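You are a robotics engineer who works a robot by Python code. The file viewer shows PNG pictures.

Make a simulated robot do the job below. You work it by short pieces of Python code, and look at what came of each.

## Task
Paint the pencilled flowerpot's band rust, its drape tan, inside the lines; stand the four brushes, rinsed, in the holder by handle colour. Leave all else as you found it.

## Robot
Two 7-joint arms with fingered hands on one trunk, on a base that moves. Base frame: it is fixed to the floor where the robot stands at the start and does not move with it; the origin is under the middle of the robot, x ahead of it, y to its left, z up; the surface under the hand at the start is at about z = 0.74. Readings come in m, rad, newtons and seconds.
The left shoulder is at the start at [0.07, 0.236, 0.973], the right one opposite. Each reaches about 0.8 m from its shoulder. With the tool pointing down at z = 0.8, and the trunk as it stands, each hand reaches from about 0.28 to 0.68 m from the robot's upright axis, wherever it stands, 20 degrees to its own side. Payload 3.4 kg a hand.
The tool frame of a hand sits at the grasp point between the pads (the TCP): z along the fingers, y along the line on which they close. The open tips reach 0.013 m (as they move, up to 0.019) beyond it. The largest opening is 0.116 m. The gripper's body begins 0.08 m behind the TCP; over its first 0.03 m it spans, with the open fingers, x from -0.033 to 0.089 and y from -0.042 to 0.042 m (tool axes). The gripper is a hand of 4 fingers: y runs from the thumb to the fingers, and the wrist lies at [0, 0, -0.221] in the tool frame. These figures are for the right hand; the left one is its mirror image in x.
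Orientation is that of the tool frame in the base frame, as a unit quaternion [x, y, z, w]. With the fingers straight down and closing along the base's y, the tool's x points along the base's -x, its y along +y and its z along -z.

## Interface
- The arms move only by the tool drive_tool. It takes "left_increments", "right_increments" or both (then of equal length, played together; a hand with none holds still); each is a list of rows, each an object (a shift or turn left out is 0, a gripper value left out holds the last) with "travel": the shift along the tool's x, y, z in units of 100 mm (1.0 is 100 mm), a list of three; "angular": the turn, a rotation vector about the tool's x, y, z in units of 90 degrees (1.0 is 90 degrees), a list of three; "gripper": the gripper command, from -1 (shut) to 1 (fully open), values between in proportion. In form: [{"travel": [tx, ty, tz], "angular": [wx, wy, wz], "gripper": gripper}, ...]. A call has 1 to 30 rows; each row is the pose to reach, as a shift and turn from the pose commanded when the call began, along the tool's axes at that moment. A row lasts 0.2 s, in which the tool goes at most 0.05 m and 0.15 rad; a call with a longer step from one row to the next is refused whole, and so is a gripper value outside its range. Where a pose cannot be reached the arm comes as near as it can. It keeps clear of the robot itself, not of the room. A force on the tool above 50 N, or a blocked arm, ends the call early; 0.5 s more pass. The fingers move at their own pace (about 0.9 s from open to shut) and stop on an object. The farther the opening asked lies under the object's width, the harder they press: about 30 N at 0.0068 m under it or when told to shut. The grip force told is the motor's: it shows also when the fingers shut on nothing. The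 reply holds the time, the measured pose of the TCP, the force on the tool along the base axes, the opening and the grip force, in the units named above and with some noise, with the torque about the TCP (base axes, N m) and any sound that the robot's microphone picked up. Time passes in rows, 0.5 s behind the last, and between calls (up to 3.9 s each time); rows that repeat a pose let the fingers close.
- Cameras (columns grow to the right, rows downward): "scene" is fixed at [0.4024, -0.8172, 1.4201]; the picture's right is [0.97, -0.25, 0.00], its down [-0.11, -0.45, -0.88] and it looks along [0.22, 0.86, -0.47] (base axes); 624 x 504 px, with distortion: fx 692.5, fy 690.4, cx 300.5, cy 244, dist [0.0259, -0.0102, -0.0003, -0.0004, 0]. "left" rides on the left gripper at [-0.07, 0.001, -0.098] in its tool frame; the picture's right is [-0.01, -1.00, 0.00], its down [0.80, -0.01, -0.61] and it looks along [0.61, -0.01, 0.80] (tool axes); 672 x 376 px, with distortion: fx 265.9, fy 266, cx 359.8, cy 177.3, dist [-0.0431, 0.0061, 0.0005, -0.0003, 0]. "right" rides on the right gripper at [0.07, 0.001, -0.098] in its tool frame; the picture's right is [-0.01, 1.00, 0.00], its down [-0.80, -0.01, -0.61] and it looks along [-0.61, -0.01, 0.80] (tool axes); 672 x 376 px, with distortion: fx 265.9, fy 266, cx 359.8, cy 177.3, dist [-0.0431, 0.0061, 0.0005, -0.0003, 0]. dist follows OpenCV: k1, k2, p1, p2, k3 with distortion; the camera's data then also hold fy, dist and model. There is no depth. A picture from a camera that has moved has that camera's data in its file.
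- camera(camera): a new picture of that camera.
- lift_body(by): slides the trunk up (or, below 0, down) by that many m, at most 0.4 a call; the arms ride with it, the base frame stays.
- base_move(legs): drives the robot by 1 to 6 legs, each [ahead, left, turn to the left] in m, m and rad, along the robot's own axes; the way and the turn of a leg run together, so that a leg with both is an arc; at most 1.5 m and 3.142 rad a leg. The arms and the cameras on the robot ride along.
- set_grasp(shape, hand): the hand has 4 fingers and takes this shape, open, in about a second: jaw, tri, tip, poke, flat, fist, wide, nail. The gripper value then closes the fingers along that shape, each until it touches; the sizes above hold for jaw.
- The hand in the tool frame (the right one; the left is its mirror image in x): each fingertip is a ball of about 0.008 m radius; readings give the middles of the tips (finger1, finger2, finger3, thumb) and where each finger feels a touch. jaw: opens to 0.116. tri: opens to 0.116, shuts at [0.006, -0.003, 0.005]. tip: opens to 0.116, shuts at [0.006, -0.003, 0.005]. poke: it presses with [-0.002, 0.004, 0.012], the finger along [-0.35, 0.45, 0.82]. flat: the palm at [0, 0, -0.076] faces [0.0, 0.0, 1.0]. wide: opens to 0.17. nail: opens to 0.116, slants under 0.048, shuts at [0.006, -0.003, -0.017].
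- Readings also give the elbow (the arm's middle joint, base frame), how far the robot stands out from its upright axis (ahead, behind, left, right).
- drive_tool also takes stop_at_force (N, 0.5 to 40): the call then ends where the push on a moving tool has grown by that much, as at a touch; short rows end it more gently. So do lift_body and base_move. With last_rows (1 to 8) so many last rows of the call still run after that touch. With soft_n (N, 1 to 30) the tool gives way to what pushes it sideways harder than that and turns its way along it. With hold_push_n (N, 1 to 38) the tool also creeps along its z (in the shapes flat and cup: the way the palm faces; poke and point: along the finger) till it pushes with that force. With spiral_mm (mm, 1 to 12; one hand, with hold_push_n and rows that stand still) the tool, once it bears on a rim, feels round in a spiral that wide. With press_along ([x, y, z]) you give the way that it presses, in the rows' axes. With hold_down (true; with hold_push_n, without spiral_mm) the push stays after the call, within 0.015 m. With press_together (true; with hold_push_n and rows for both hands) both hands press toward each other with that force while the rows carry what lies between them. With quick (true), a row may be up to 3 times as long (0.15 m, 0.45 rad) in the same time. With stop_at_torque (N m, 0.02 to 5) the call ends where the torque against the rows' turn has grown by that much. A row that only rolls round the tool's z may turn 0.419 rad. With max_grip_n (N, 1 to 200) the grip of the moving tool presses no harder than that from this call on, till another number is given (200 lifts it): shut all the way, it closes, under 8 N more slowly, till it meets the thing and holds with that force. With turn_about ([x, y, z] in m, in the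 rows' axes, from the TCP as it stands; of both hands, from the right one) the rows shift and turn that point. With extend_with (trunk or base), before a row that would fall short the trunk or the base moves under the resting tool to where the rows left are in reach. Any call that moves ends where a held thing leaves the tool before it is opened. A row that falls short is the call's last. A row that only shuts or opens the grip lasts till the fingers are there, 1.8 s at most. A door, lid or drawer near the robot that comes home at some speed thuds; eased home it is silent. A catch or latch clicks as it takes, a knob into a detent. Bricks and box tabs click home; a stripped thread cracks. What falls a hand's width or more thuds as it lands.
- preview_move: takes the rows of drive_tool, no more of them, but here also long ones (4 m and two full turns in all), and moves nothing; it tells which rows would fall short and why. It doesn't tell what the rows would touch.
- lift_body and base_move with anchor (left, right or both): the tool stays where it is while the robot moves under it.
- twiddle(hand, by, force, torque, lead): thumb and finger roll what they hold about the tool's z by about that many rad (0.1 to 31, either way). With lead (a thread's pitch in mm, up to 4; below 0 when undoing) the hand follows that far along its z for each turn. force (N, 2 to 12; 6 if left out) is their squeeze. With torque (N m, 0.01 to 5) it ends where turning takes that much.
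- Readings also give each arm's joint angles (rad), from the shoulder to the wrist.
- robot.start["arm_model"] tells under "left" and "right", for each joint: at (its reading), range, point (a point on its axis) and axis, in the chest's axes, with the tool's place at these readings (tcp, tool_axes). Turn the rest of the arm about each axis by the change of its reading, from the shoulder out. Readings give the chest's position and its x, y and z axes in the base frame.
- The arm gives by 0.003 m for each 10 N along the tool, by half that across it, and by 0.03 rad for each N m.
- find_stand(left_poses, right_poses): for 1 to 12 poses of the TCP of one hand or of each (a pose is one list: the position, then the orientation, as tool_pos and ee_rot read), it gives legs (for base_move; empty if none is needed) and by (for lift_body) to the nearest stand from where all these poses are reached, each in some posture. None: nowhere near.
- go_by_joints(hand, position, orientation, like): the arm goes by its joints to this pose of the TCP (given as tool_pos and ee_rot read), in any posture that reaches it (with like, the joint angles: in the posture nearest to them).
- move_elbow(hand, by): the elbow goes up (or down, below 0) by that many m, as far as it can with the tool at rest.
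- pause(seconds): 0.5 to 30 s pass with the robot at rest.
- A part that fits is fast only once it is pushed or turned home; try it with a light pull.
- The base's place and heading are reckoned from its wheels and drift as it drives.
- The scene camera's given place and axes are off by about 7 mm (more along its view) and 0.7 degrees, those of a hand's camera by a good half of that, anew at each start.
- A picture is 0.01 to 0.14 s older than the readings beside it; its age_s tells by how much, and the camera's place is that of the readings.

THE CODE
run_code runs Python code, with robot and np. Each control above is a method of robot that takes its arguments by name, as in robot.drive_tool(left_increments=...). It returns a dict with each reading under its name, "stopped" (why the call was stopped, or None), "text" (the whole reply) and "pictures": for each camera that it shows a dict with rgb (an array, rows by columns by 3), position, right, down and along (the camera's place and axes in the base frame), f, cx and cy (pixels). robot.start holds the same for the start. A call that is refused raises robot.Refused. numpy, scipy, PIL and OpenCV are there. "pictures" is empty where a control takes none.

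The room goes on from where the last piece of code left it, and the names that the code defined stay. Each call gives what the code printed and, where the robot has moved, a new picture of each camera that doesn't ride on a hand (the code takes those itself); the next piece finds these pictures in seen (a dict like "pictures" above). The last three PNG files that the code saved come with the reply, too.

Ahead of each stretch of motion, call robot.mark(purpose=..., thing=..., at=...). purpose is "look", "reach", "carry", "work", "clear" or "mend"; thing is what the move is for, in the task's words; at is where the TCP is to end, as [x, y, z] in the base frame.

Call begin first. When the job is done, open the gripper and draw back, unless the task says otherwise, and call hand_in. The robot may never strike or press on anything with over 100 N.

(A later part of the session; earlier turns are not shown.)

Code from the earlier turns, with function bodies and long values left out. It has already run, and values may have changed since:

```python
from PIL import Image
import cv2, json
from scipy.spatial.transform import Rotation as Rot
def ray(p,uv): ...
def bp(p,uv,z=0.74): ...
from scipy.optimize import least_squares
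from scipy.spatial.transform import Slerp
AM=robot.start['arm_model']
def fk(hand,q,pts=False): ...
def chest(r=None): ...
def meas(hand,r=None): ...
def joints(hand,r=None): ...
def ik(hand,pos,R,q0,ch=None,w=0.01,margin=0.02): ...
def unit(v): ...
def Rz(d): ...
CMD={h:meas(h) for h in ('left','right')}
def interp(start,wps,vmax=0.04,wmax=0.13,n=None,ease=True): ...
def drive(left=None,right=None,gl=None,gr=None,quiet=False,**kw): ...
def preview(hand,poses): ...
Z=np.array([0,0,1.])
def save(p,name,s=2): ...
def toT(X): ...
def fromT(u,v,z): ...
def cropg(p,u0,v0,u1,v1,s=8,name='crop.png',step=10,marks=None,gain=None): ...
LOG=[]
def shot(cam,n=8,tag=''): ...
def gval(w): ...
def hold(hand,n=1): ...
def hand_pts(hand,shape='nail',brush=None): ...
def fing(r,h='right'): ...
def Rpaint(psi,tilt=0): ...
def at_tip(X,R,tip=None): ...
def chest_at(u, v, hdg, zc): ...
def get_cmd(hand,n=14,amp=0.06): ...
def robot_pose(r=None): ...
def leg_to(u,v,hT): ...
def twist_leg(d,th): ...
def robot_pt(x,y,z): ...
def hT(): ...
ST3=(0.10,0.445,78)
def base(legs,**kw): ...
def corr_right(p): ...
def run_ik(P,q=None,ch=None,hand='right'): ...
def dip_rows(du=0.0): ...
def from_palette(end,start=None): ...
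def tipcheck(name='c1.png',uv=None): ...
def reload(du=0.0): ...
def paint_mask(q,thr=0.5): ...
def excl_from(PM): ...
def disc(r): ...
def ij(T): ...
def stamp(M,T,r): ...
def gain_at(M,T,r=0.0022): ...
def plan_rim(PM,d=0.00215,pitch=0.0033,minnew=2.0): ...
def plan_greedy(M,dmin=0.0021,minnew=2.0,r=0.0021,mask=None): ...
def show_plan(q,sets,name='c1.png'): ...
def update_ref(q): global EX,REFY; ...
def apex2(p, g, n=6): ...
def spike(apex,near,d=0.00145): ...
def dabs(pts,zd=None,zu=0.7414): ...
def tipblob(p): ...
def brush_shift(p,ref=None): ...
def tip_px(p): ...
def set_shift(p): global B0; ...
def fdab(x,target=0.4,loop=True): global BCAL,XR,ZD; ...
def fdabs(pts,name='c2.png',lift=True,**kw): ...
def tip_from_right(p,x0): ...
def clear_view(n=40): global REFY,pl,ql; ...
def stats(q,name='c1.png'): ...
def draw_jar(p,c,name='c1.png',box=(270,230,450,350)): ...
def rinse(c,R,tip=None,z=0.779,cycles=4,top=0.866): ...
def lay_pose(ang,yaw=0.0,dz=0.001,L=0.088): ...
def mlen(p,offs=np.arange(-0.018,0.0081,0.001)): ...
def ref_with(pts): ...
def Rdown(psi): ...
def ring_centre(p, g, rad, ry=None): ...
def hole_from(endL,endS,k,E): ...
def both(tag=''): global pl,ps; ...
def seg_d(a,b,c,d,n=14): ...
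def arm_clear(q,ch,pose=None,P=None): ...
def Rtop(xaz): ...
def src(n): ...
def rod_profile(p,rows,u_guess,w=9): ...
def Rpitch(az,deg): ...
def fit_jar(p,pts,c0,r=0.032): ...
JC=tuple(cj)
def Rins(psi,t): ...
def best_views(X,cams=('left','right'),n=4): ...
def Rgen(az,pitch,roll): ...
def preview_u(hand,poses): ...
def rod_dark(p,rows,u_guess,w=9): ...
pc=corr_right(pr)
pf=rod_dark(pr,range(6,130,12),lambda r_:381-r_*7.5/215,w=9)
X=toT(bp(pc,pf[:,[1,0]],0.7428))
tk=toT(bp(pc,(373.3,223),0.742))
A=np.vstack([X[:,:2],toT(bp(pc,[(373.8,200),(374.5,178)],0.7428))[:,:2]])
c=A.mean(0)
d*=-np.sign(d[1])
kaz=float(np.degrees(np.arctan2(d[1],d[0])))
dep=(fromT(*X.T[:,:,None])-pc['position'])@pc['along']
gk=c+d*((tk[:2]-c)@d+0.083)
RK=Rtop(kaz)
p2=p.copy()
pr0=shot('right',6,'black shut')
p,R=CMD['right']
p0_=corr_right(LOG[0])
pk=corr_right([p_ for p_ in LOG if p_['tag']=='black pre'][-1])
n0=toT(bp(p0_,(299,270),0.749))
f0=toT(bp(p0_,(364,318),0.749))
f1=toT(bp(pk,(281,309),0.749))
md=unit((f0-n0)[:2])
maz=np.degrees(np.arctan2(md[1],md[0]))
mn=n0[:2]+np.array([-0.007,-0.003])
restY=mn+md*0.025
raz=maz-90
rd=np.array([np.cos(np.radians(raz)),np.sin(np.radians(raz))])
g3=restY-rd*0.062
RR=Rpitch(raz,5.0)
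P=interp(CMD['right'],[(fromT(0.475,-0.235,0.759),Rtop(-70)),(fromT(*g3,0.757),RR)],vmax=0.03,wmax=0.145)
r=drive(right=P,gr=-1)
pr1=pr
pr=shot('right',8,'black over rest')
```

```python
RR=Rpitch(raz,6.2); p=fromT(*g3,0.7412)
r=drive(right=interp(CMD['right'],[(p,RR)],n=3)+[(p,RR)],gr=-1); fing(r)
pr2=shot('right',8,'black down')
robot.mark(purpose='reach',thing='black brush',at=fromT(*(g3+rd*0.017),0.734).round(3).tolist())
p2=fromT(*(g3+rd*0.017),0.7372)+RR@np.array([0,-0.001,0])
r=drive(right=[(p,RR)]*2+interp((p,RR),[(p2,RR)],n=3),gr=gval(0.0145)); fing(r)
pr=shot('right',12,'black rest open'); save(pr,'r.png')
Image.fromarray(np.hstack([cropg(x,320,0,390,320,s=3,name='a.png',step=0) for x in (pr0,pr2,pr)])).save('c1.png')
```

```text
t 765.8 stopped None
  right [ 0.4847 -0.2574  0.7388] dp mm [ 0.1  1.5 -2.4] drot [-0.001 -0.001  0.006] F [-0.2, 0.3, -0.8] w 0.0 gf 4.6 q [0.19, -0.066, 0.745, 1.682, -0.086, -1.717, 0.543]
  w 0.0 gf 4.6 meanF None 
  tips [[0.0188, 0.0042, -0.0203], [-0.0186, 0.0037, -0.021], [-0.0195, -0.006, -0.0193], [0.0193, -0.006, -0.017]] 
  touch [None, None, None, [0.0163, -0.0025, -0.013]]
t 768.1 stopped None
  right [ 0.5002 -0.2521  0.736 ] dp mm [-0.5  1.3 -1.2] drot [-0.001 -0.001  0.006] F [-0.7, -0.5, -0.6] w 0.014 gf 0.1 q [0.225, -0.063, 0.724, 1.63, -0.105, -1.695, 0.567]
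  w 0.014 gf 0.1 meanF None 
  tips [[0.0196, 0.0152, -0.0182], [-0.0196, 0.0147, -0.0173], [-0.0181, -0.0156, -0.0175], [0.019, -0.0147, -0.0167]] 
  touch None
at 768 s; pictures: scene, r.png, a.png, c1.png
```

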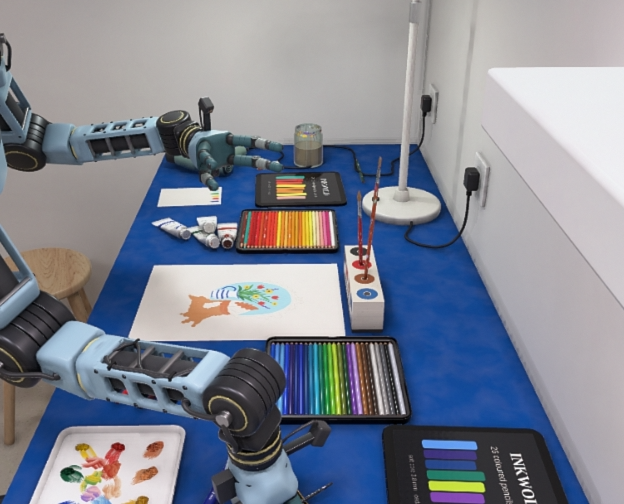

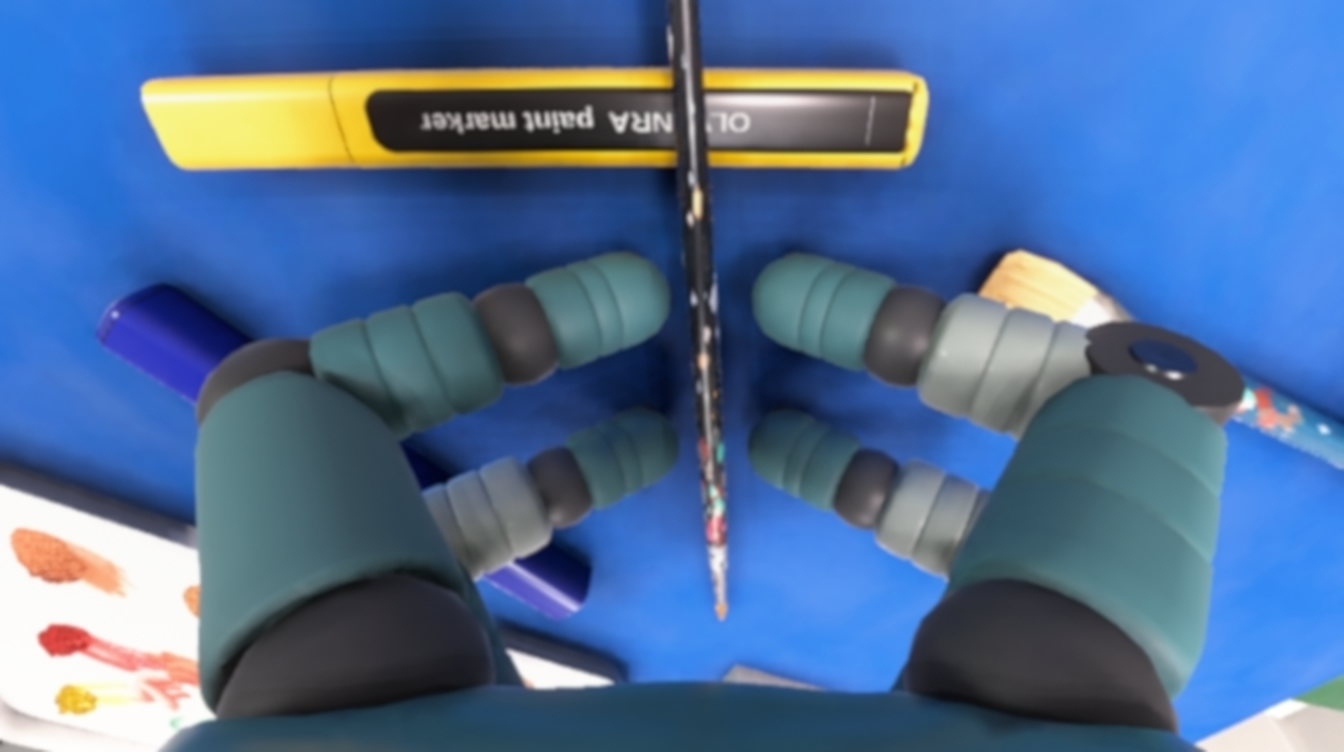

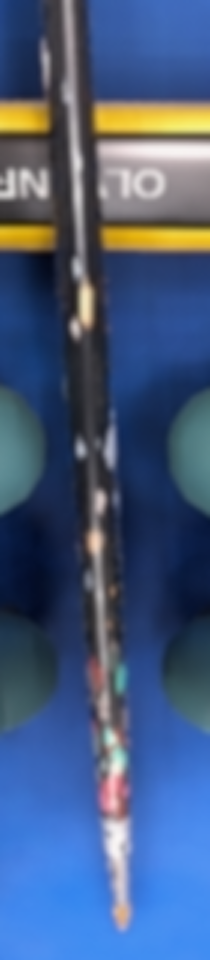

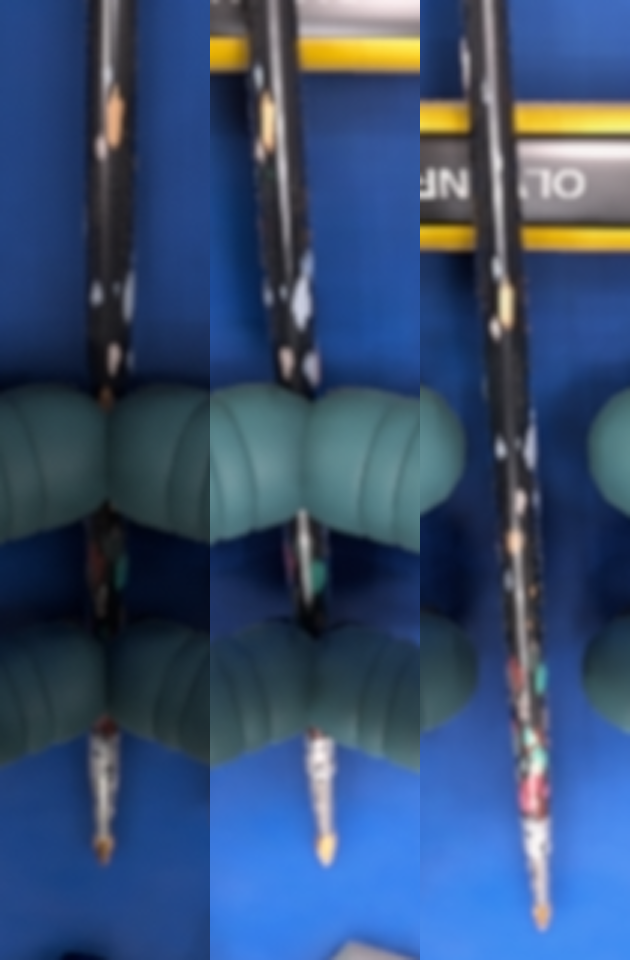

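```python
def tool_ray(p,uv):
    pm,Rm_=meas('right',p['read']); pc=corr_right(p); return Rm_.T@(pc['position']-pm),ray(pc,np.array(uv,float))@Rm_
def rod_fit(pref,rows0,z0,pnew,rows1,up):
    up=np.array(up); o,D=tool_ray(pref,[(354,r_) for r_ in rows0]); xs=o[0]+D[:,0]*((z0-up-o[2])/D[:,2])
    o1,D1=tool_ray(pnew,[(354,r_) for r_ in rows1]); ang=np.arctan2(D1[:,0],D1[:,2])
    def f(v): 
        x=xs+v[0]; z=v[1]+v[2]*x-up; return (np.arctan2(x-o1[0],z-o1[2])-ang)*266
    s=least_squares(f,[-0.017,-0.014,0.0]); cov=np.linalg.inv(s.jac.T@s.jac)*0.3**2
    print('xs',np.round(xs,4),'res',np.round(s.fun,2),'dx,z,slope',np.round(s.x,4),'sd',np.round(np.sqrt(np.diag(cov)),4)); return s.x,xs
v,xs=rod_fit(pr0,np.array([120,149,293,357,574,735,868])/3-0.5,-0.0111,pr,np.array([304,328,449,501,679,818,934])/3-0.5,[0.002,0.002,0.002,0.0026,0.002,0.002,0])
pm,Rm_=meas('right'); xt=xs[-1]+v[0]
for x in (xt,-0.019,0,0.019,0.045): print(round(x,3),toT(pm+Rm_@np.array([x,0,v[1]+v[2]*x])))
print(np.round(rod_dark(pr,[10,95,125,180,200,290],lambda r_:342+r_*18/300,w=12),1).tolist())
```

```text
xs [ 0.0517  0.0491  0.0349  0.0279 -0.0039 -0.0379 -0.0816] res [-0.31 -0.2   0.79  0.19 -0.64 -0.14  0.3 ] dx,z,slope [-0.0172 -0.0154  0.0107] sd [0.0003 0.0004 0.0041]
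-0.099 [ 0.4603 -0.172   0.7417]
-0.019 [ 0.529  -0.132   0.7495]
0 [ 0.5453 -0.1225  0.7513]
0.019 [ 0.5616 -0.113   0.7532]
0.045 [ 0.584  -0.1     0.7558]
[[10.0, 341.5, 14.4], [95.0, 347.1, 15.3], [125.0, 348.6, 12.8], [180.0, 352.5, 13.4], [200.0, 353.8, 13.1], [290.0, 359.1, 7.5]]
at 768 s; pictures: none, as the robot has not moved
```

```python
p,R=CMD['right']; R2=Rpitch(raz,5.6)@Rz(-1.8); p2=p+R@np.array([0.001,-0.0011,0.0024])
r=drive(right=[(p2,R2)]*2); fing(r)
pr=shot('right',12,'black rest open2')
Image.fromarray(np.hstack([cropg(x,320,0,390,320,s=3,name='a.png',step=0) for x in (LOG[-2],pr)])).save('c1.png')
def match_rows(pa,pb,rows,ca,cb,rng=(-8,14),h=7):
    out=[]
    def prof(p,cf,rs):
        return np.stack([cv2.remap(p['rgbf'].astype(np.float32),np.float32(cf(rs)[:,None]+np.arange(-3,4)[None]),np.float32(np.repeat(rs[:,None],7,1)),cv2.INTER_LINEAR)[...,k] for k in range(3)],-1)
    for r_ in rows:
        rs=r_+np.arange(-h,h+.1,0.5); a=prof(pa,ca,rs); a=a-a.mean(0); sc=[]; ds=np.arange(*rng,0.1)
        for dd_ in ds: b=prof(pb,cb,rs+dd_); b=b-b.mean(0); sc.append((a*b).sum()/np.sqrt((a*a).sum()*(b*b).sum()))
        k=int(np.argmax(sc)); out.append((r_+ds[k],sc[k]))
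    return np.array(out)
pf=rod_dark(pr,[10,95,125,180,200,290],lambda r_:348+r_*10/300,w=12); print(np.round(pf,1).tolist()); cf=np.polyfit(pf[:,0],pf[:,1],1)
rows_prev=np.array([304,328,449,501,679,818,934])/3-0.5
m=match_rows(LOG[-2],pr,rows_prev,lambda r_:341+r_*0.063,lambda r_:np.polyval(cf,r_)); print(np.round(m,2).tolist())
v,xs=rod_fit(pr0,np.array([120,149,293,357,574,735,868])/3-0.5,-0.0111,pr,m[:,0],[0.002,0.002,0.002,0.0026,0.002,0.002,0])
```

```text
t 768.7 stopped None
  right [ 0.5016 -0.2517  0.7341] dp mm [-0.   0.3 -0.8] drot [-0.002  0.001 -0.001] F [-0.2, -0.6, 1.7] w 0.014 gf 0.1 q [0.227, -0.056, 0.71, 1.614, -0.11, -1.695, 0.557]
  w 0.014 gf 0.1 meanF None 
  tips [[0.0196, 0.0152, -0.0182], [-0.0187, 0.015, -0.0178], [-0.0195, -0.0144, -0.0182], [0.019, -0.0147, -0.0167]] 
  touch [None, [-0.0229, 0.0134, -0.0083], [-0.0228, -0.0117, -0.0099], None]
[[10.0, 349.6, 14.9], [95.0, 352.2, 12.1], [125.0, 352.7, 14.0], [180.0, 354.5, 12.2], [200.0, 355.3, 13.4], [290.0, 357.1, 8.1]]
[[108.03, 0.97], [116.13, 0.98], [155.57, 0.97], [172.9, 0.98], [230.83, 0.92], [275.57, 0.99], [312.83, 0.98]]
xs [ 0.0517  0.0491  0.0349  0.0279 -0.0039 -0.0379 -0.0816] res [-0.34 -0.06  0.58  0.24 -0.52 -0.21  0.31] dx,z,slope [-0.019  -0.0176 -0.0008] sd [0.0003 0.0004 0.0041]
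at 769 s; pictures: scene, a.png, c1.png
```

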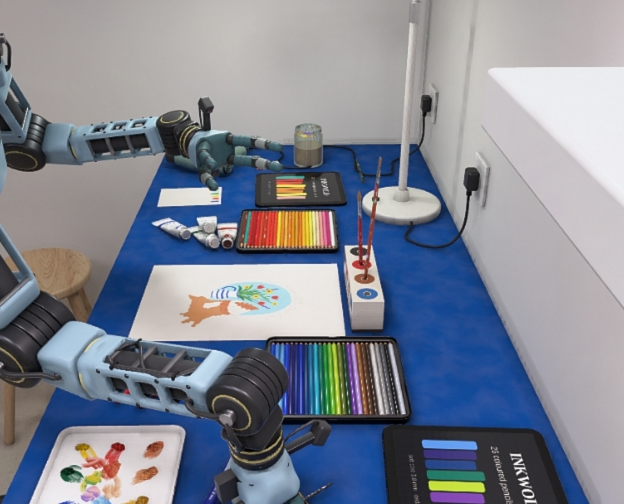

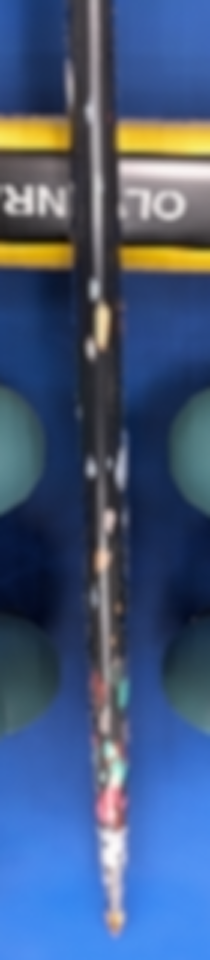

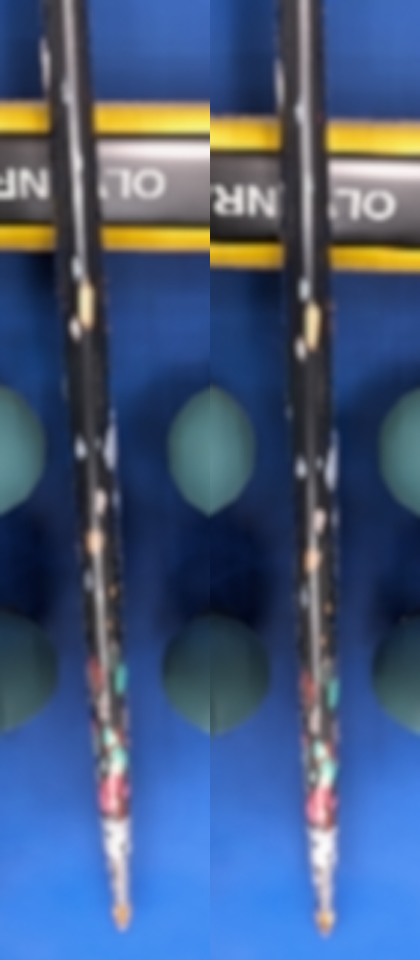

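```python
r=drive(right=hold('right',3),gr=-1,max_grip_n=5); fing(r)
prk=shot('right',8,'black regrip'); cropg(prk,290,0,420,350,s=3,name='c1.png',step=0)
TIPK=np.array([-0.1006,0,-0.0178]); HK=hand_pts('right',brush=(-0.1006,0.0865,-0.0178))
STAND={'red':((0.695,0.39),0.95),'brown':((0.71,0.355),1.02)}
st=CMD['right']; CP=(robot_pt(0.47,-0.19,0.965),Rpaint(hT()+30,12)); Ro=Slerp([0,1],Rot.from_matrix([st[1],CP[1]]))
P=interp(st,[(st[0]+Z*0.025,st[1]),(st[0]*0.6+CP[0]*0.4+Z*0.01,Ro(0.45).as_matrix()),CP],wmax=0.145)
q,mg,e,dq=run_ik(P); print(len(P),np.round(q,2),mg,e,dq,min(toT(p+R@TIPK)[2] for p,R in P[2:]),preview('right',P)[:80])
def swing(q,to,HPts):
    p0,h0=robot_pose(); l=twist_leg(*leg_to(*to)); pc_,Rc_=fk('right',q); worst={}
    for s in np.linspace(0.01,1,14):
        th=l[2]*s; Vm=np.array([[np.sin(th),-(1-np.cos(th))],[1-np.cos(th),np.sin(th)]])/th; dxy=Vm@(np.array(l[:2])*s)
        pos=p0+Rz(np.degrees(h0))@np.r_[dxy,0]; pos[2]=chest()[0][2]; ch=(pos,Rz(np.degrees(h0+th))); po=(ch[0]+ch[1]@pc_,ch[1]@Rc_)
        for k,x in arm_clear(q,ch,po,HPts)[0].items(): worst[k]=min(worst.get(k,9),x)
    return worst,ch,po
w_,ch3,po=swing(q,ST3,HK); print(w_,toT(po[0]))
RJ=Rpaint(87,8); P2=interp(po,[at_tip(fromT(*JC,0.868),RJ,TIPK),at_tip(fromT(*JC,0.779),RJ,TIPK)]); print(run_ik(P2,q,ch3))
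```

```text
t 770.0 stopped None
  right [ 0.5007 -0.2507  0.7335] dp mm [-0.9  1.3 -1.4] drot [-0.002  0.001 -0.001] F [0.4, 0.3, 0.5] w 0.0027 gf 5.4 q [0.225, -0.056, 0.71, 1.614, -0.11, -1.693, 0.555]
  w 0.0027 gf 5.4 meanF [-0.09, -0.34, 1.44] 
  tips [[0.0189, 0.0089, -0.0182], [-0.0197, 0.0088, -0.0181], [-0.0193, -0.0088, -0.0184], [0.0196, -0.0083, -0.0176]] 
  touch [[0.0191, 0.0028, -0.0197], [-0.0187, 0.0033, -0.0179], [-0.0189, -0.0036, -0.0184], [0.0173, -0.0019, -0.0187]]
11 [-0.25 -0.38  0.38  2.31  0.93 -1.21  0.47] 0.02 0.0 0.16 0.7763699965979098 every row is in reach
right fingertips at the last pose, as now bent (base frame
{'red': 0.058, 'brown': 0.071, 'pole': 0.263} [0.3829 0.8654 0.9659]
(array([ 0.7626,  0.1265,  0.7354,  0.6054,  1.2535, -0.6771, -0.2501]), 0.04, np.float64(0.0), np.float64(0.24))
at 770 s; pictures: scene, c1.png
```

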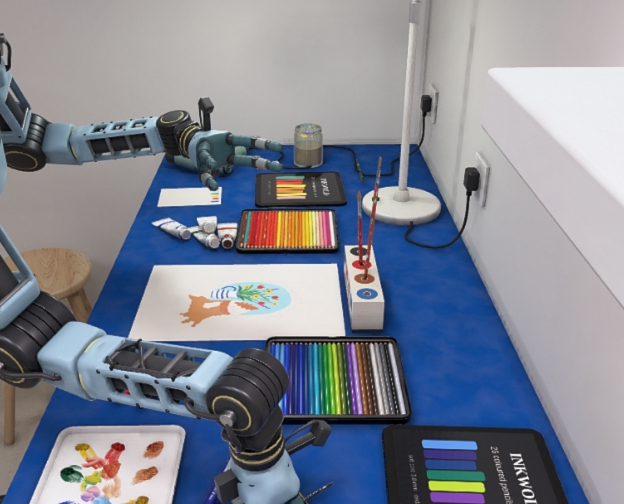

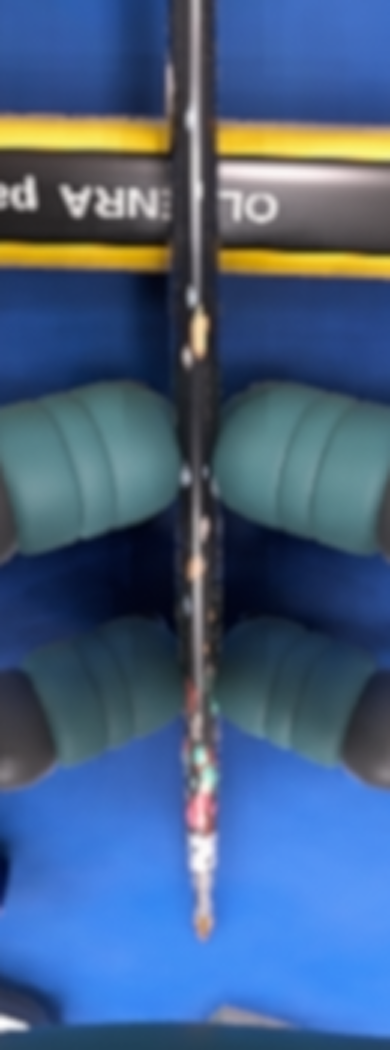

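```python
pf=rod_dark(prk,[10,95,115,185,200,290],lambda r_:354+r_*3/300,w=12); cf2=np.polyfit(pf[:,0],pf[:,1],1); print(cf2)
m2=match_rows(pr,prk,m[:,0],lambda r_:np.polyval(cf,r_),lambda r_:np.polyval(cf2,r_),rng=(-5,8)); print(np.round(m2,2).tolist())
v,xs=rod_fit(pr0,np.array([120,149,293,357,574,735,868])/3-0.5,-0.0111,prk,m2[:,0],[0.002,0.002,0.002,0.0026,0.002,0.002,0])
pb=[p_ for p_ in LOG if p_['tag']=='brown regrip'][-1]; prd=[p_ for p_ in LOG if p_['tag']=='regrip3 shut' and p_['cam']=='right'][-1]
Image.fromarray(np.hstack([cropg(x,325,115,385,260,s=7,name='a.png',step=0) for x in (prk,pb,prd)])).save('c1.png')
```

```text
[  0.0127 353.6595]
[[110.73, 0.93], [118.63, 0.98], [158.27, 0.99], [175.5, 0.98], [233.03, 0.79], [277.37, 1.0], [314.13, 0.98]]
xs [ 0.0517  0.0491  0.0349  0.0279 -0.0039 -0.0379 -0.0816] res [-0.27 -0.18  0.65  0.24 -0.56 -0.21  0.33] dx,z,slope [-0.0194 -0.0175 -0.0051] sd [0.0003 0.0004 0.0041]
at 770 s; pictures: a.png, c1.png
```

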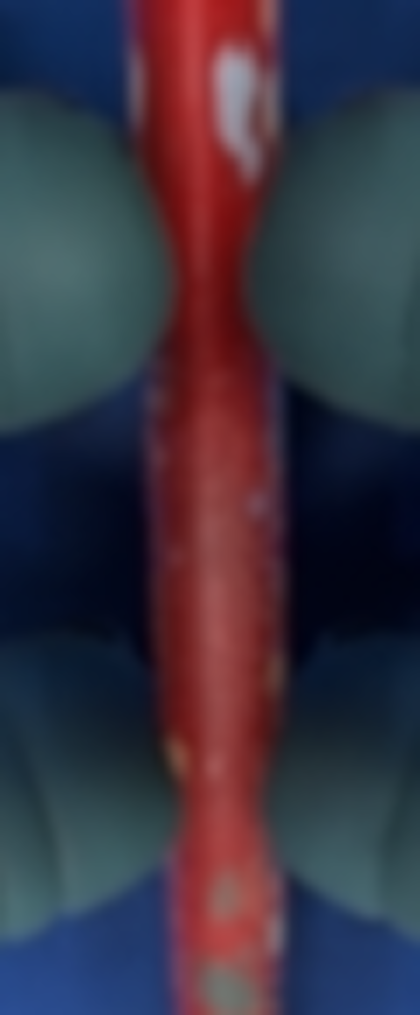

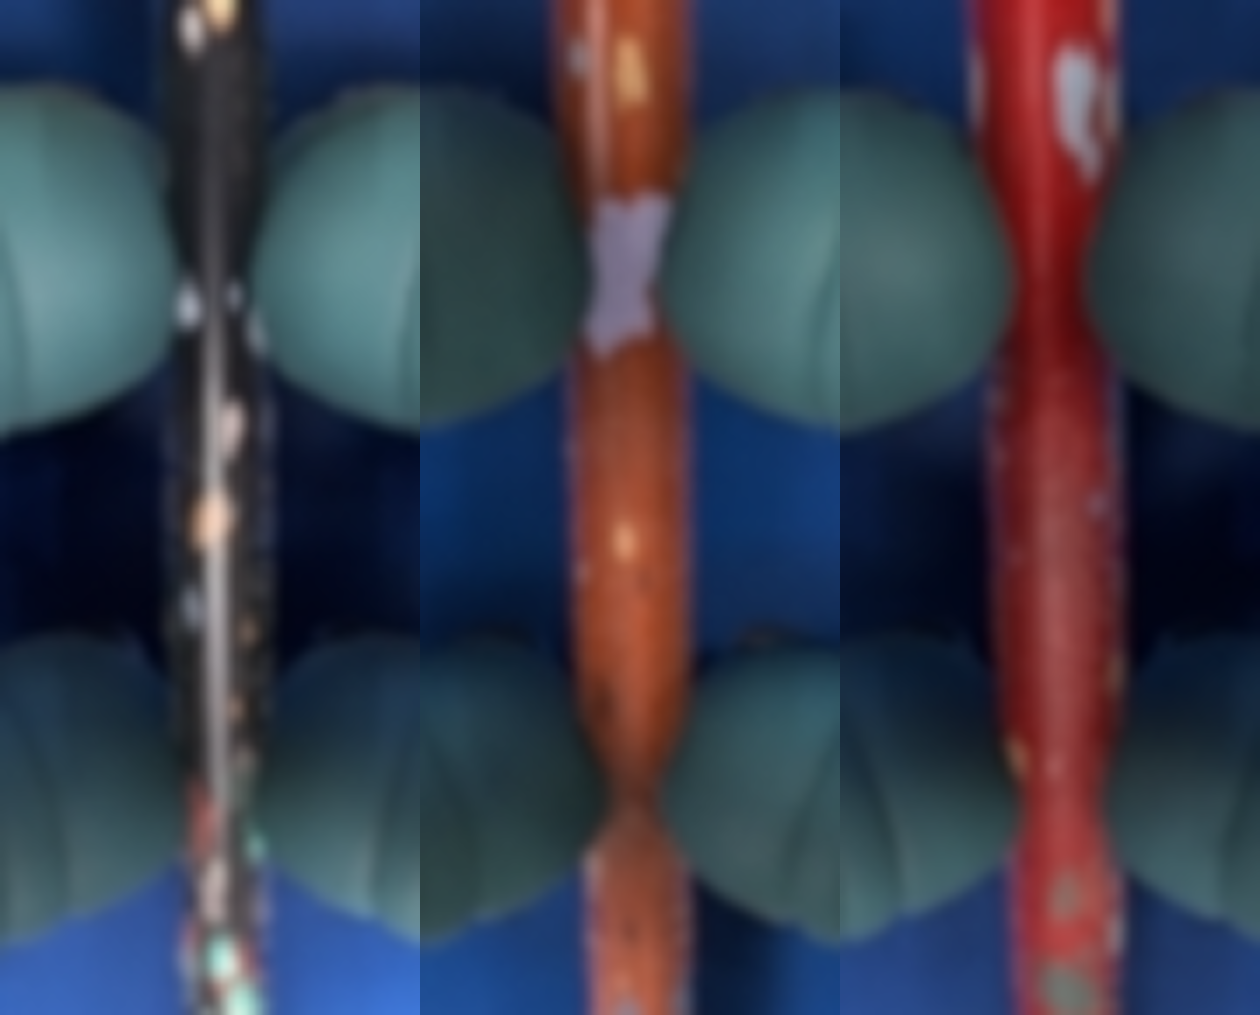

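```python
TIPK=np.array([-0.101,0,-0.018]); HEND=np.array([0.086,0,-0.018]); ST5=(0.055,0.42,24)
def simP(P,q,ch,HPts,tag):
    rg=np.array(AM['right']['range']); w={}; mg=9; e=0; dq=0
    for p,R in P:
        q2,e1,e2=ik('right',p,R,q,ch); dq=max(dq,abs(q2-q).max()); q=q2; e=max(e,e1,0.1*e2); mg=min(mg,np.minimum(q-rg[:,0],rg[:,1]-q).min())
        c_,el=arm_clear(q,ch,(p,R),HPts)
        for k,x in c_.items(): w[k]=min(w.get(k,9),x)
    print(tag,len(P),np.round(q,2),'mg %.2f e %.4f dq %.2f'%(mg,e,dq),w,'elb',el); return q
def ride(q,ch): pc_,Rc_=fk('right',q); return (ch[0]+ch[1]@pc_,ch[1]@Rc_)
def rpt(ch,x,y,z): p=ch[0]+ch[1]@np.array([x,y,0]); p[2]=z; return p
ch=chest(); st=CMD['right']
CP=(robot_pt(0.46,-0.23,0.95),Rpaint(hT()+25,12)); Ro=Slerp([0,1],Rot.from_matrix([st[1],CP[1]]))
PA=interp(st,[(st[0]+Z*0.025,st[1]),(st[0]*0.6+CP[0]*0.4+Z*0.01,Ro(0.45).as_matrix()),CP],wmax=0.145)
q=simP(PA,joints('right'),ch,HK,'carry'); w_,ch3,po=swing(q,ST3,HK); print(w_,preview('right',PA)[:22])
RJ=Rpaint(87,8); hv=at_tip(fromT(*JC,0.868),RJ,TIPK)
q=simP(interp(po,[hv,at_tip(fromT(*JC,0.779),RJ,TIPK),hv]),q,ch3,HK,'jar'); qj=q
ch5=chest_at(ST5[0],ST5[1],ST5[2]-14.2,1.19)
for (x,y,z,yaw,mz,mp,myaw) in [(0.50,-0.15,1.0,-20,1.03,6,75),(0.50,-0.15,1.02,-25,1.04,8,70),(0.50,-0.20,1.0,-15,1.03,8,75)]:
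    CP2=(rpt(ch3,x,y,z),Rdown(78+yaw)); m_=hv[0]*0.45+CP2[0]*0.55; m_[2]=mz
    q=simP(interp(hv,[(m_,Rpaint(myaw,mp)@Rz(-90)),CP2],wmax=0.145),qj,ch3,HK,'roll'); po5=ride(q,ch5); print('  at ST5',np.round(toT(po5[0]),2))
    RI=Rdown(-15); h1=at_tip(fromT(0.70,0.446,0.812),RI,HEND)
    q=simP(interp(po5,[(h1[0]+fromT(-0.02,0.008,0.025),RI),h1,(h1[0]-Z*0.05,RI)]),q,ch5,HK,'  insert')
```

```text
carry 11 [-0.28 -0.38  0.49  2.3   1.   -1.18  0.42] mg 0.02 e 0.0000 dq 0.17 {'red': 0.33, 'brown': 0.301, 'pole': 0.724} elb [0.11 0.06 0.94]
{'red': 0.044, 'brown': 0.057, 'pole': 0.25} every row is in reach

jar 14 [ 0.7   0.05  0.63  1.04  0.92 -0.76  0.28] mg 0.05 e 0.0000 dq 0.26 {'red': 0.277, 'brown': 0.31, 'pole': 0.147} elb [0.42 0.64 1.  ]
roll 23 [-0.3  -0.18 -0.47  2.11 -1.49 -0.73 -0.5 ] mg 0.16 e 0.0000 dq 0.15 {'red': 0.306, 'brown': 0.322, 'pole': 0.154} elb [0.27 0.42 0.93]
  at ST5 [0.57 0.49 1.  ]
  insert 7 [ 0.25 -0.12 -0.27  1.1  -1.75 -0.99  0.23] mg 0.20 e 0.0000 dq 0.19 {'red': 0.016, 'brown': 0.049, 'pole': 0.279} elb [0.28 0.31 0.94]
roll 23 [-0.18 -0.12 -0.56  2.09 -1.47 -0.96 -0.52] mg 0.19 e 0.0000 dq 0.15 {'red': 0.306, 'brown': 0.322, 'pole': 0.154} elb [0.29 0.45 0.92]
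  at ST5 [0.57 0.49 1.02]
  insert 8 [ 0.27 -0.06 -0.36  1.1  -1.64 -1.05  0.23] mg 0.28 e 0.0000 dq 0.17 {'red': 0.016, 'brown': 0.049, 'pole': 0.279} elb [0.29 0.3  0.94]
roll 23 [-0.34 -0.01 -0.33  2.24 -1.17 -0.63 -0.62] mg 0.27 e 0.0000 dq 0.13 {'red': 0.294, 'brown': 0.316, 'pole': 0.152} elb [0.32 0.4  0.92]
  at ST5 [0.59 0.44 1.  ]
  insert 7 [ 0.26 -0.1  -0.29  1.1  -1.71 -1.01  0.23] mg 0.24 e 0.0000 dq 0.25 {'red': 0.016, 'brown': 0.049, 'pole': 0.279} elb [0.29 0.3  0.94]
at 770 s; pictures: scene
```

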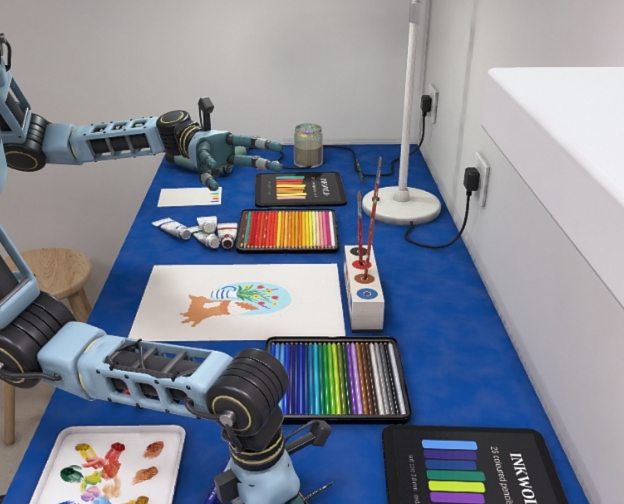

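```python
best=None
for (x,y,z,yaw,pit) in [(0.48,-0.17,0.95,40,15),(0.48,-0.20,0.95,35,20),(0.48,-0.20,0.94,45,25)]:
    CP=(robot_pt(x,y,z),Rpaint(hT()+yaw,pit)); Ro=Slerp([0,1],Rot.from_matrix([st[1],CP[1]]))
    PA=interp(st,[(st[0]+Z*0.025,st[1]),(st[0]*0.6+CP[0]*0.4+Z*0.01,Ro(0.45).as_matrix()),CP],wmax=0.145)
    q=simP(PA,joints('right'),ch,HK,'carry'); w_,ch3,po=swing(q,ST3,HK); ok=preview('right',PA).startswith('every'); print(w_,ok,toT(CP[0]+CP[1]@TIPK))
    if ok and w_['red']>0.035 and (best is None or q[1]>best[0]): best=(q[1],PA)
robot.mark(purpose='carry',thing='black brush',at=hv[0].round(3).tolist())
r=drive(right=best[1],gr=-1); fing(r); pr=shot('right',6,'black carry')
tc=r.get('right_touch')
if not r['stopped'] and tc and all(tc) and max(abs(x[2]+0.0182) for x in tc)<0.0025:
    r=base([twist_leg(*leg_to(*ST3))]); fing(r); CMD['right']=get_cmd('right')[:2]
pr=shot('right',8,'black ST3'); save(pr,'r.png')
```

```text
carry 11 [-0.1  -0.38  0.44  2.19  0.91 -1.42  0.4 ] mg 0.02 e 0.0000 dq 0.15 {'red': 0.274, 'brown': 0.241, 'pole': 0.66} elb [0.15 0.07 0.93]
{'red': 0.051, 'brown': 0.062, 'pole': 0.256} True [0.5319 0.1157 0.8571]
carry 10 [-0.07 -0.38  0.48  2.24  0.8  -1.46  0.48] mg 0.02 e 0.0000 dq 0.15 {'red': 0.29, 'brown': 0.253, 'pole': 0.677} elb [0.16 0.07 0.93]
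{'red': 0.039, 'brown': 0.054, 'pole': 0.244} True [0.5312 0.083  0.8612]
carry 10 [ 0.12 -0.38  0.59  2.13  0.74 -1.73  0.38] mg 0.02 e 0.0000 dq 0.14 {'red': 0.279, 'brown': 0.245, 'pole': 0.669} elb [0.21 0.08 0.94]
{'red': 0.027, 'brown': 0.044, 'pole': 0.235} True [0.5347 0.0713 0.8561]
t 773.0 stopped None
  right [0.5771 0.0132 0.945 ] dp mm [-0.2  3.4 -5. ] drot [-0.003  0.003  0.001] F [0.4, -0.2, 0.0] w 0.0026 gf 4.6 q [-0.194, -0.159, 0.309, 2.187, 1.019, -1.232, 0.525]
  w 0.0026 gf 4.6 meanF None 
  tips [[0.0189, 0.0089, -0.0182], [-0.0197, 0.0088, -0.0181], [-0.0193, -0.0088, -0.0184], [0.0196, -0.0083, -0.0176]] 
  touch [[0.0184, 0.002, -0.0193], [-0.0191, 0.0033, -0.0174], [-0.019, -0.0022, -0.018], [0.0183, -0.0019, -0.0191]]
t 776.5 stopped None
  left [0.3448 0.8777 0.994 ] dp mm [-2.7  4.8 -0.9] drot [-0.001  0.001  0.006] F [-0.3, 0.2, 1.0] w 0.1157 gf 0.1 q [0.051, 0.639, -0.264, 1.911, 2.028, -0.75, 0.251]
  right [0.5704 0.763  0.9475] dp mm [-4.7  7.1 -2.5] drot [ 0.002 -0.001  0.004] F [0.6, -0.1, -0.3] w 0.0026 gf 5.2 q [-0.192, -0.159, 0.311, 2.187, 1.021, -1.23, 0.524]
robot T [0.1014 0.4425 0.    ] heading 77.3972448029298 [0.2039, 0.4071, 1.1894]
  w 0.0026 gf 5.2 meanF None 
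  tips [[0.0189, 0.0089, -0.0182], [-0.0197, 0.0088, -0.0181], [-0.0193, -0.0088, -0.0184], [0.0196, -0.0083, -0.0176]] 
  touch [[0.0183, 0.0031, -0.0193], [-0.0191, 0.0028, -0.0175], [-0.019, -0.0022, -0.0175], [0.0177, -0.0018, -0.0194]]
at 777 s; pictures: scene, r.png
```

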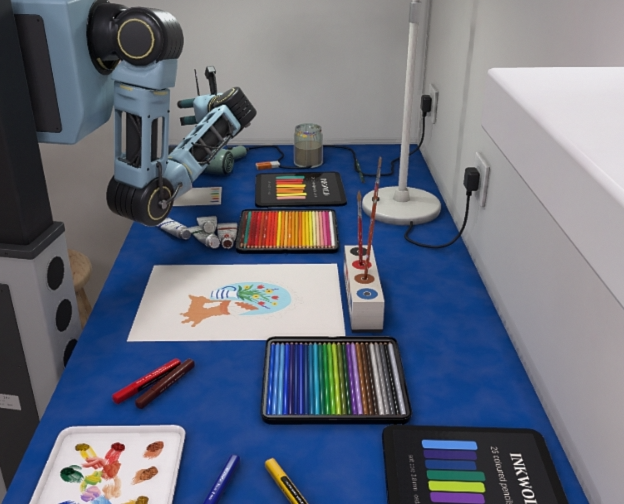

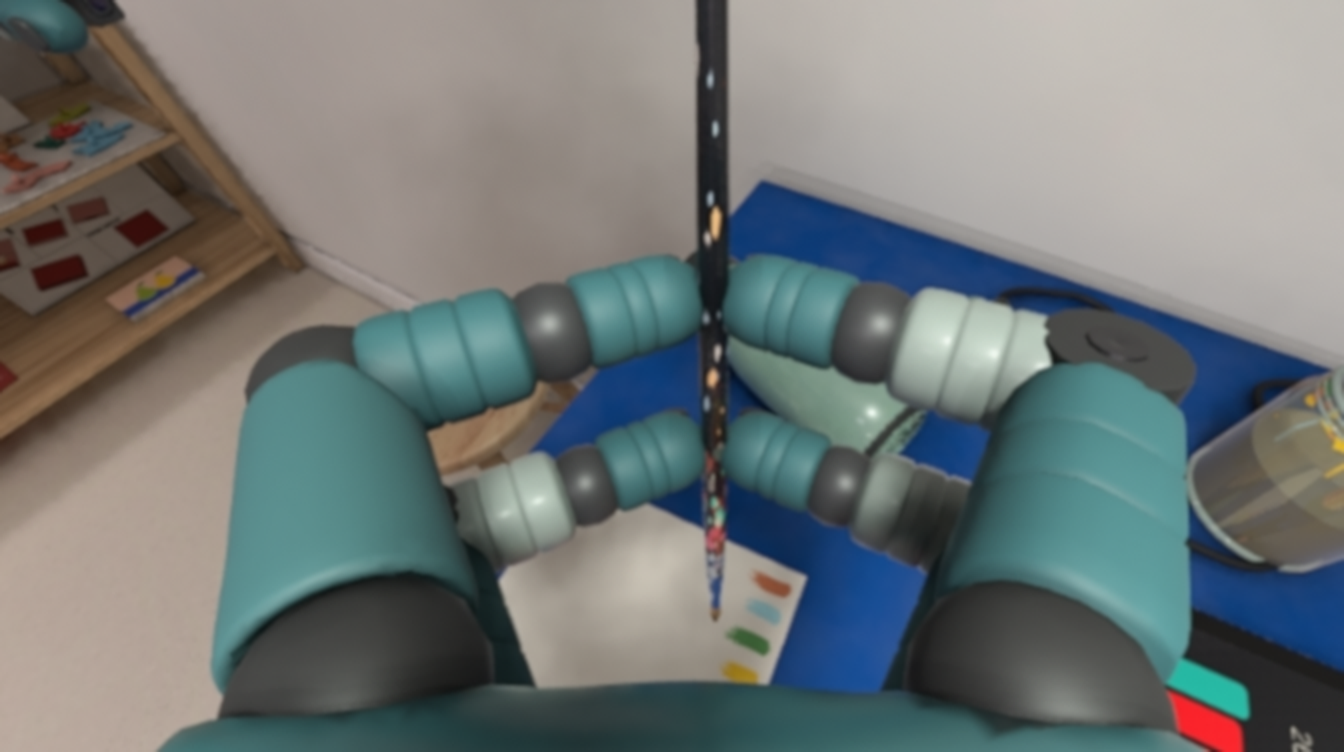

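```python
hv=at_tip(fromT(*JC,0.866),RJ,TIPK)
P=interp(CMD['right'],[(hv[0]+fromT(-0.07,-0.03,0.008),RJ),hv],wmax=0.145); pv=preview('right',P+[at_tip(fromT(*JC,0.777),RJ,TIPK)]); print(len(P),pv[:100])
r=drive(right=P,gr=-1); fing(r)
pr=shot('right',10,'jar hover black'); draw_jar(pr,JC,box=(280,230,440,350))
ps=shot('scene',8); cropg(ps,280,85,340,175,s=10,name='c2.png',step=10)
```

```text
10 every row is in reach
right fingertips at the last pose, as now bent (base frame): [[0.886, 0.881, 0
t 779.1 stopped None
  right [0.8806 0.8979 0.9643] dp mm [-0.9 -1.   0.8] drot [-0.002  0.004  0.002] F [0.2, 0.0, 0.4] w 0.0022 gf 5.3 q [0.648, 0.126, 0.48, 1.052, 1.018, -0.695, 0.354]
  w 0.0022 gf 5.3 meanF None 
  tips [[0.0189, 0.0089, -0.0182], [-0.0197, 0.0088, -0.0181], [-0.0193, -0.0088, -0.0184], [0.0196, -0.0083, -0.0176]] 
  touch [[0.0188, 0.002, -0.0194], [-0.019, 0.0031, -0.0178], [-0.0198, -0.002, -0.0181], [0.0175, -0.002, -0.0187]]
at 779 s; pictures: scene, c1.png, c2.png
```

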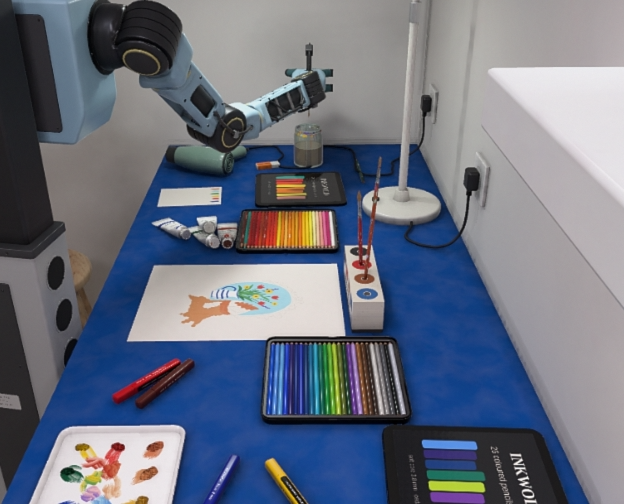

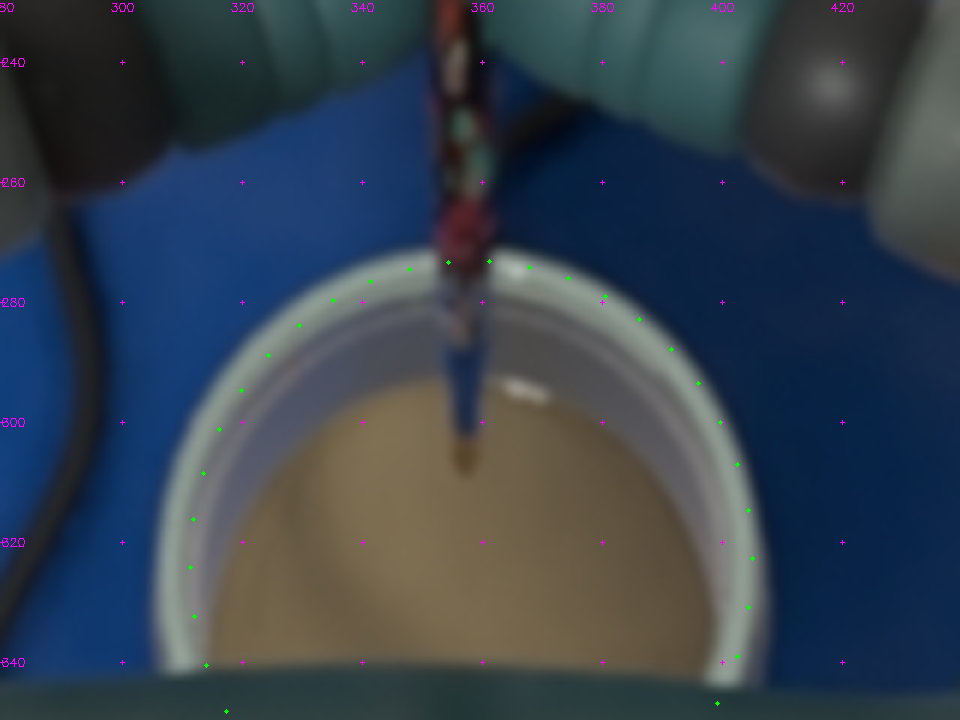

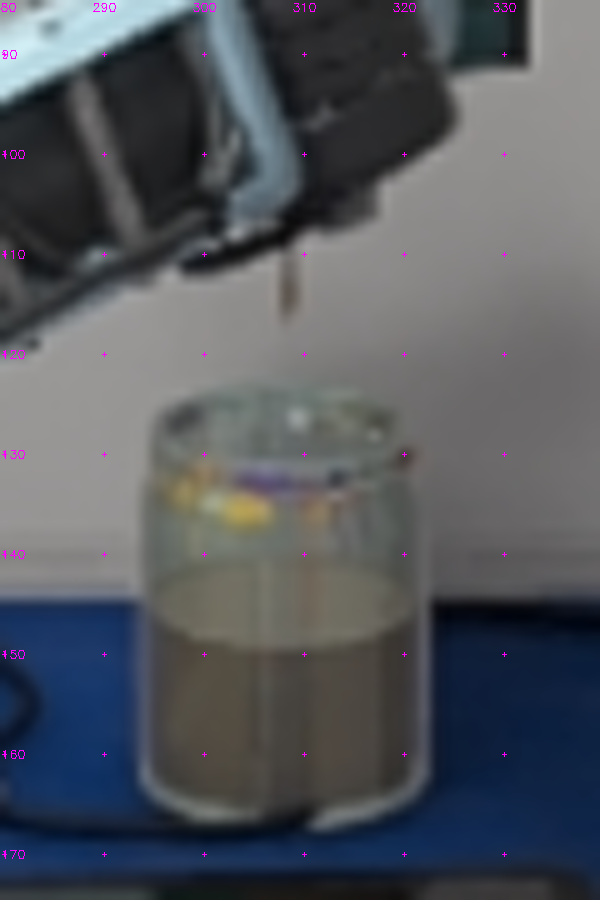

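```python
c_=np.array(JC)+np.array([-0.001,-0.005])
robot.mark(purpose='work',thing='black brush, rinsed in the jar',at=at_tip(fromT(*c_,0.779),RJ,TIPK)[0].round(3).tolist())
P=rinse(c_,RJ,TIPK,cycles=4,top=0.866); print(len(P),run_ik(P))
k_=len(P)-5
r=drive(right=P[:k_],gr=-1); fing(r); ps=shot('scene',8,'black in jar'); cropg(ps,280,85,340,175,s=10,name='c2.png',step=0); pr=shot('right',6,'black in jar'); save(pr,'r.png')
r=drive(right=P[k_:],gr=-1); fing(r)
pr=shot('right',10,'after rinse black'); cropg(pr,320,260,400,340,s=8,name='c1.png',step=0)
```

```text
34 (array([ 0.651 ,  0.0984,  0.5228,  1.0654,  0.9843, -0.7158,  0.3365]), 0.5, np.float64(0.0), np.float64(0.16))
t 785.3 stopped None
  right [0.8789 0.8945 0.8758] dp mm [-0.4  0.2 -0.7] drot [-0.001  0.002  0.001] F [-0.1, 0.3, -0.6] w 0.0024 gf 5.0 q [0.703, 0.141, 0.592, 0.677, 1.346, -0.646, -0.175]
  w 0.0024 gf 5.0 meanF None 
  tips [[0.0189, 0.0089, -0.0182], [-0.0197, 0.0088, -0.0181], [-0.0193, -0.0088, -0.0184], [0.0196, -0.0083, -0.0176]] 
  touch [[0.0194, 0.0029, -0.0187], [-0.0196, 0.0029, -0.0183], [-0.0196, -0.002, -0.0176], [0.0185, -0.0023, -0.0196]]
t 786.9 stopped None
  right [0.8802 0.8941 0.964 ] dp mm [ 0.9 -0.2  0.5] drot [-0.002  0.001  0.   ] F [0.0, -0.2, 0.1] w 0.0023 gf 4.9 q [0.628, 0.134, 0.464, 1.073, 1.021, -0.691, 0.375]
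  w 0.0023 gf 4.9 meanF None 
  tips [[0.0189, 0.0089, -0.0182], [-0.0197, 0.0088, -0.0181], [-0.0191, -0.0086, -0.0177], [0.0196, -0.0083, -0.0176]] 
  touch [[0.0187, 0.0045, -0.0184], [-0.0195, 0.0028, -0.0184], [-0.0189, -0.0014, -0.0183], [0.0183, -0.002, -0.0183]]
at 787 s; pictures: scene, c2.png, r.png, c1.png
```

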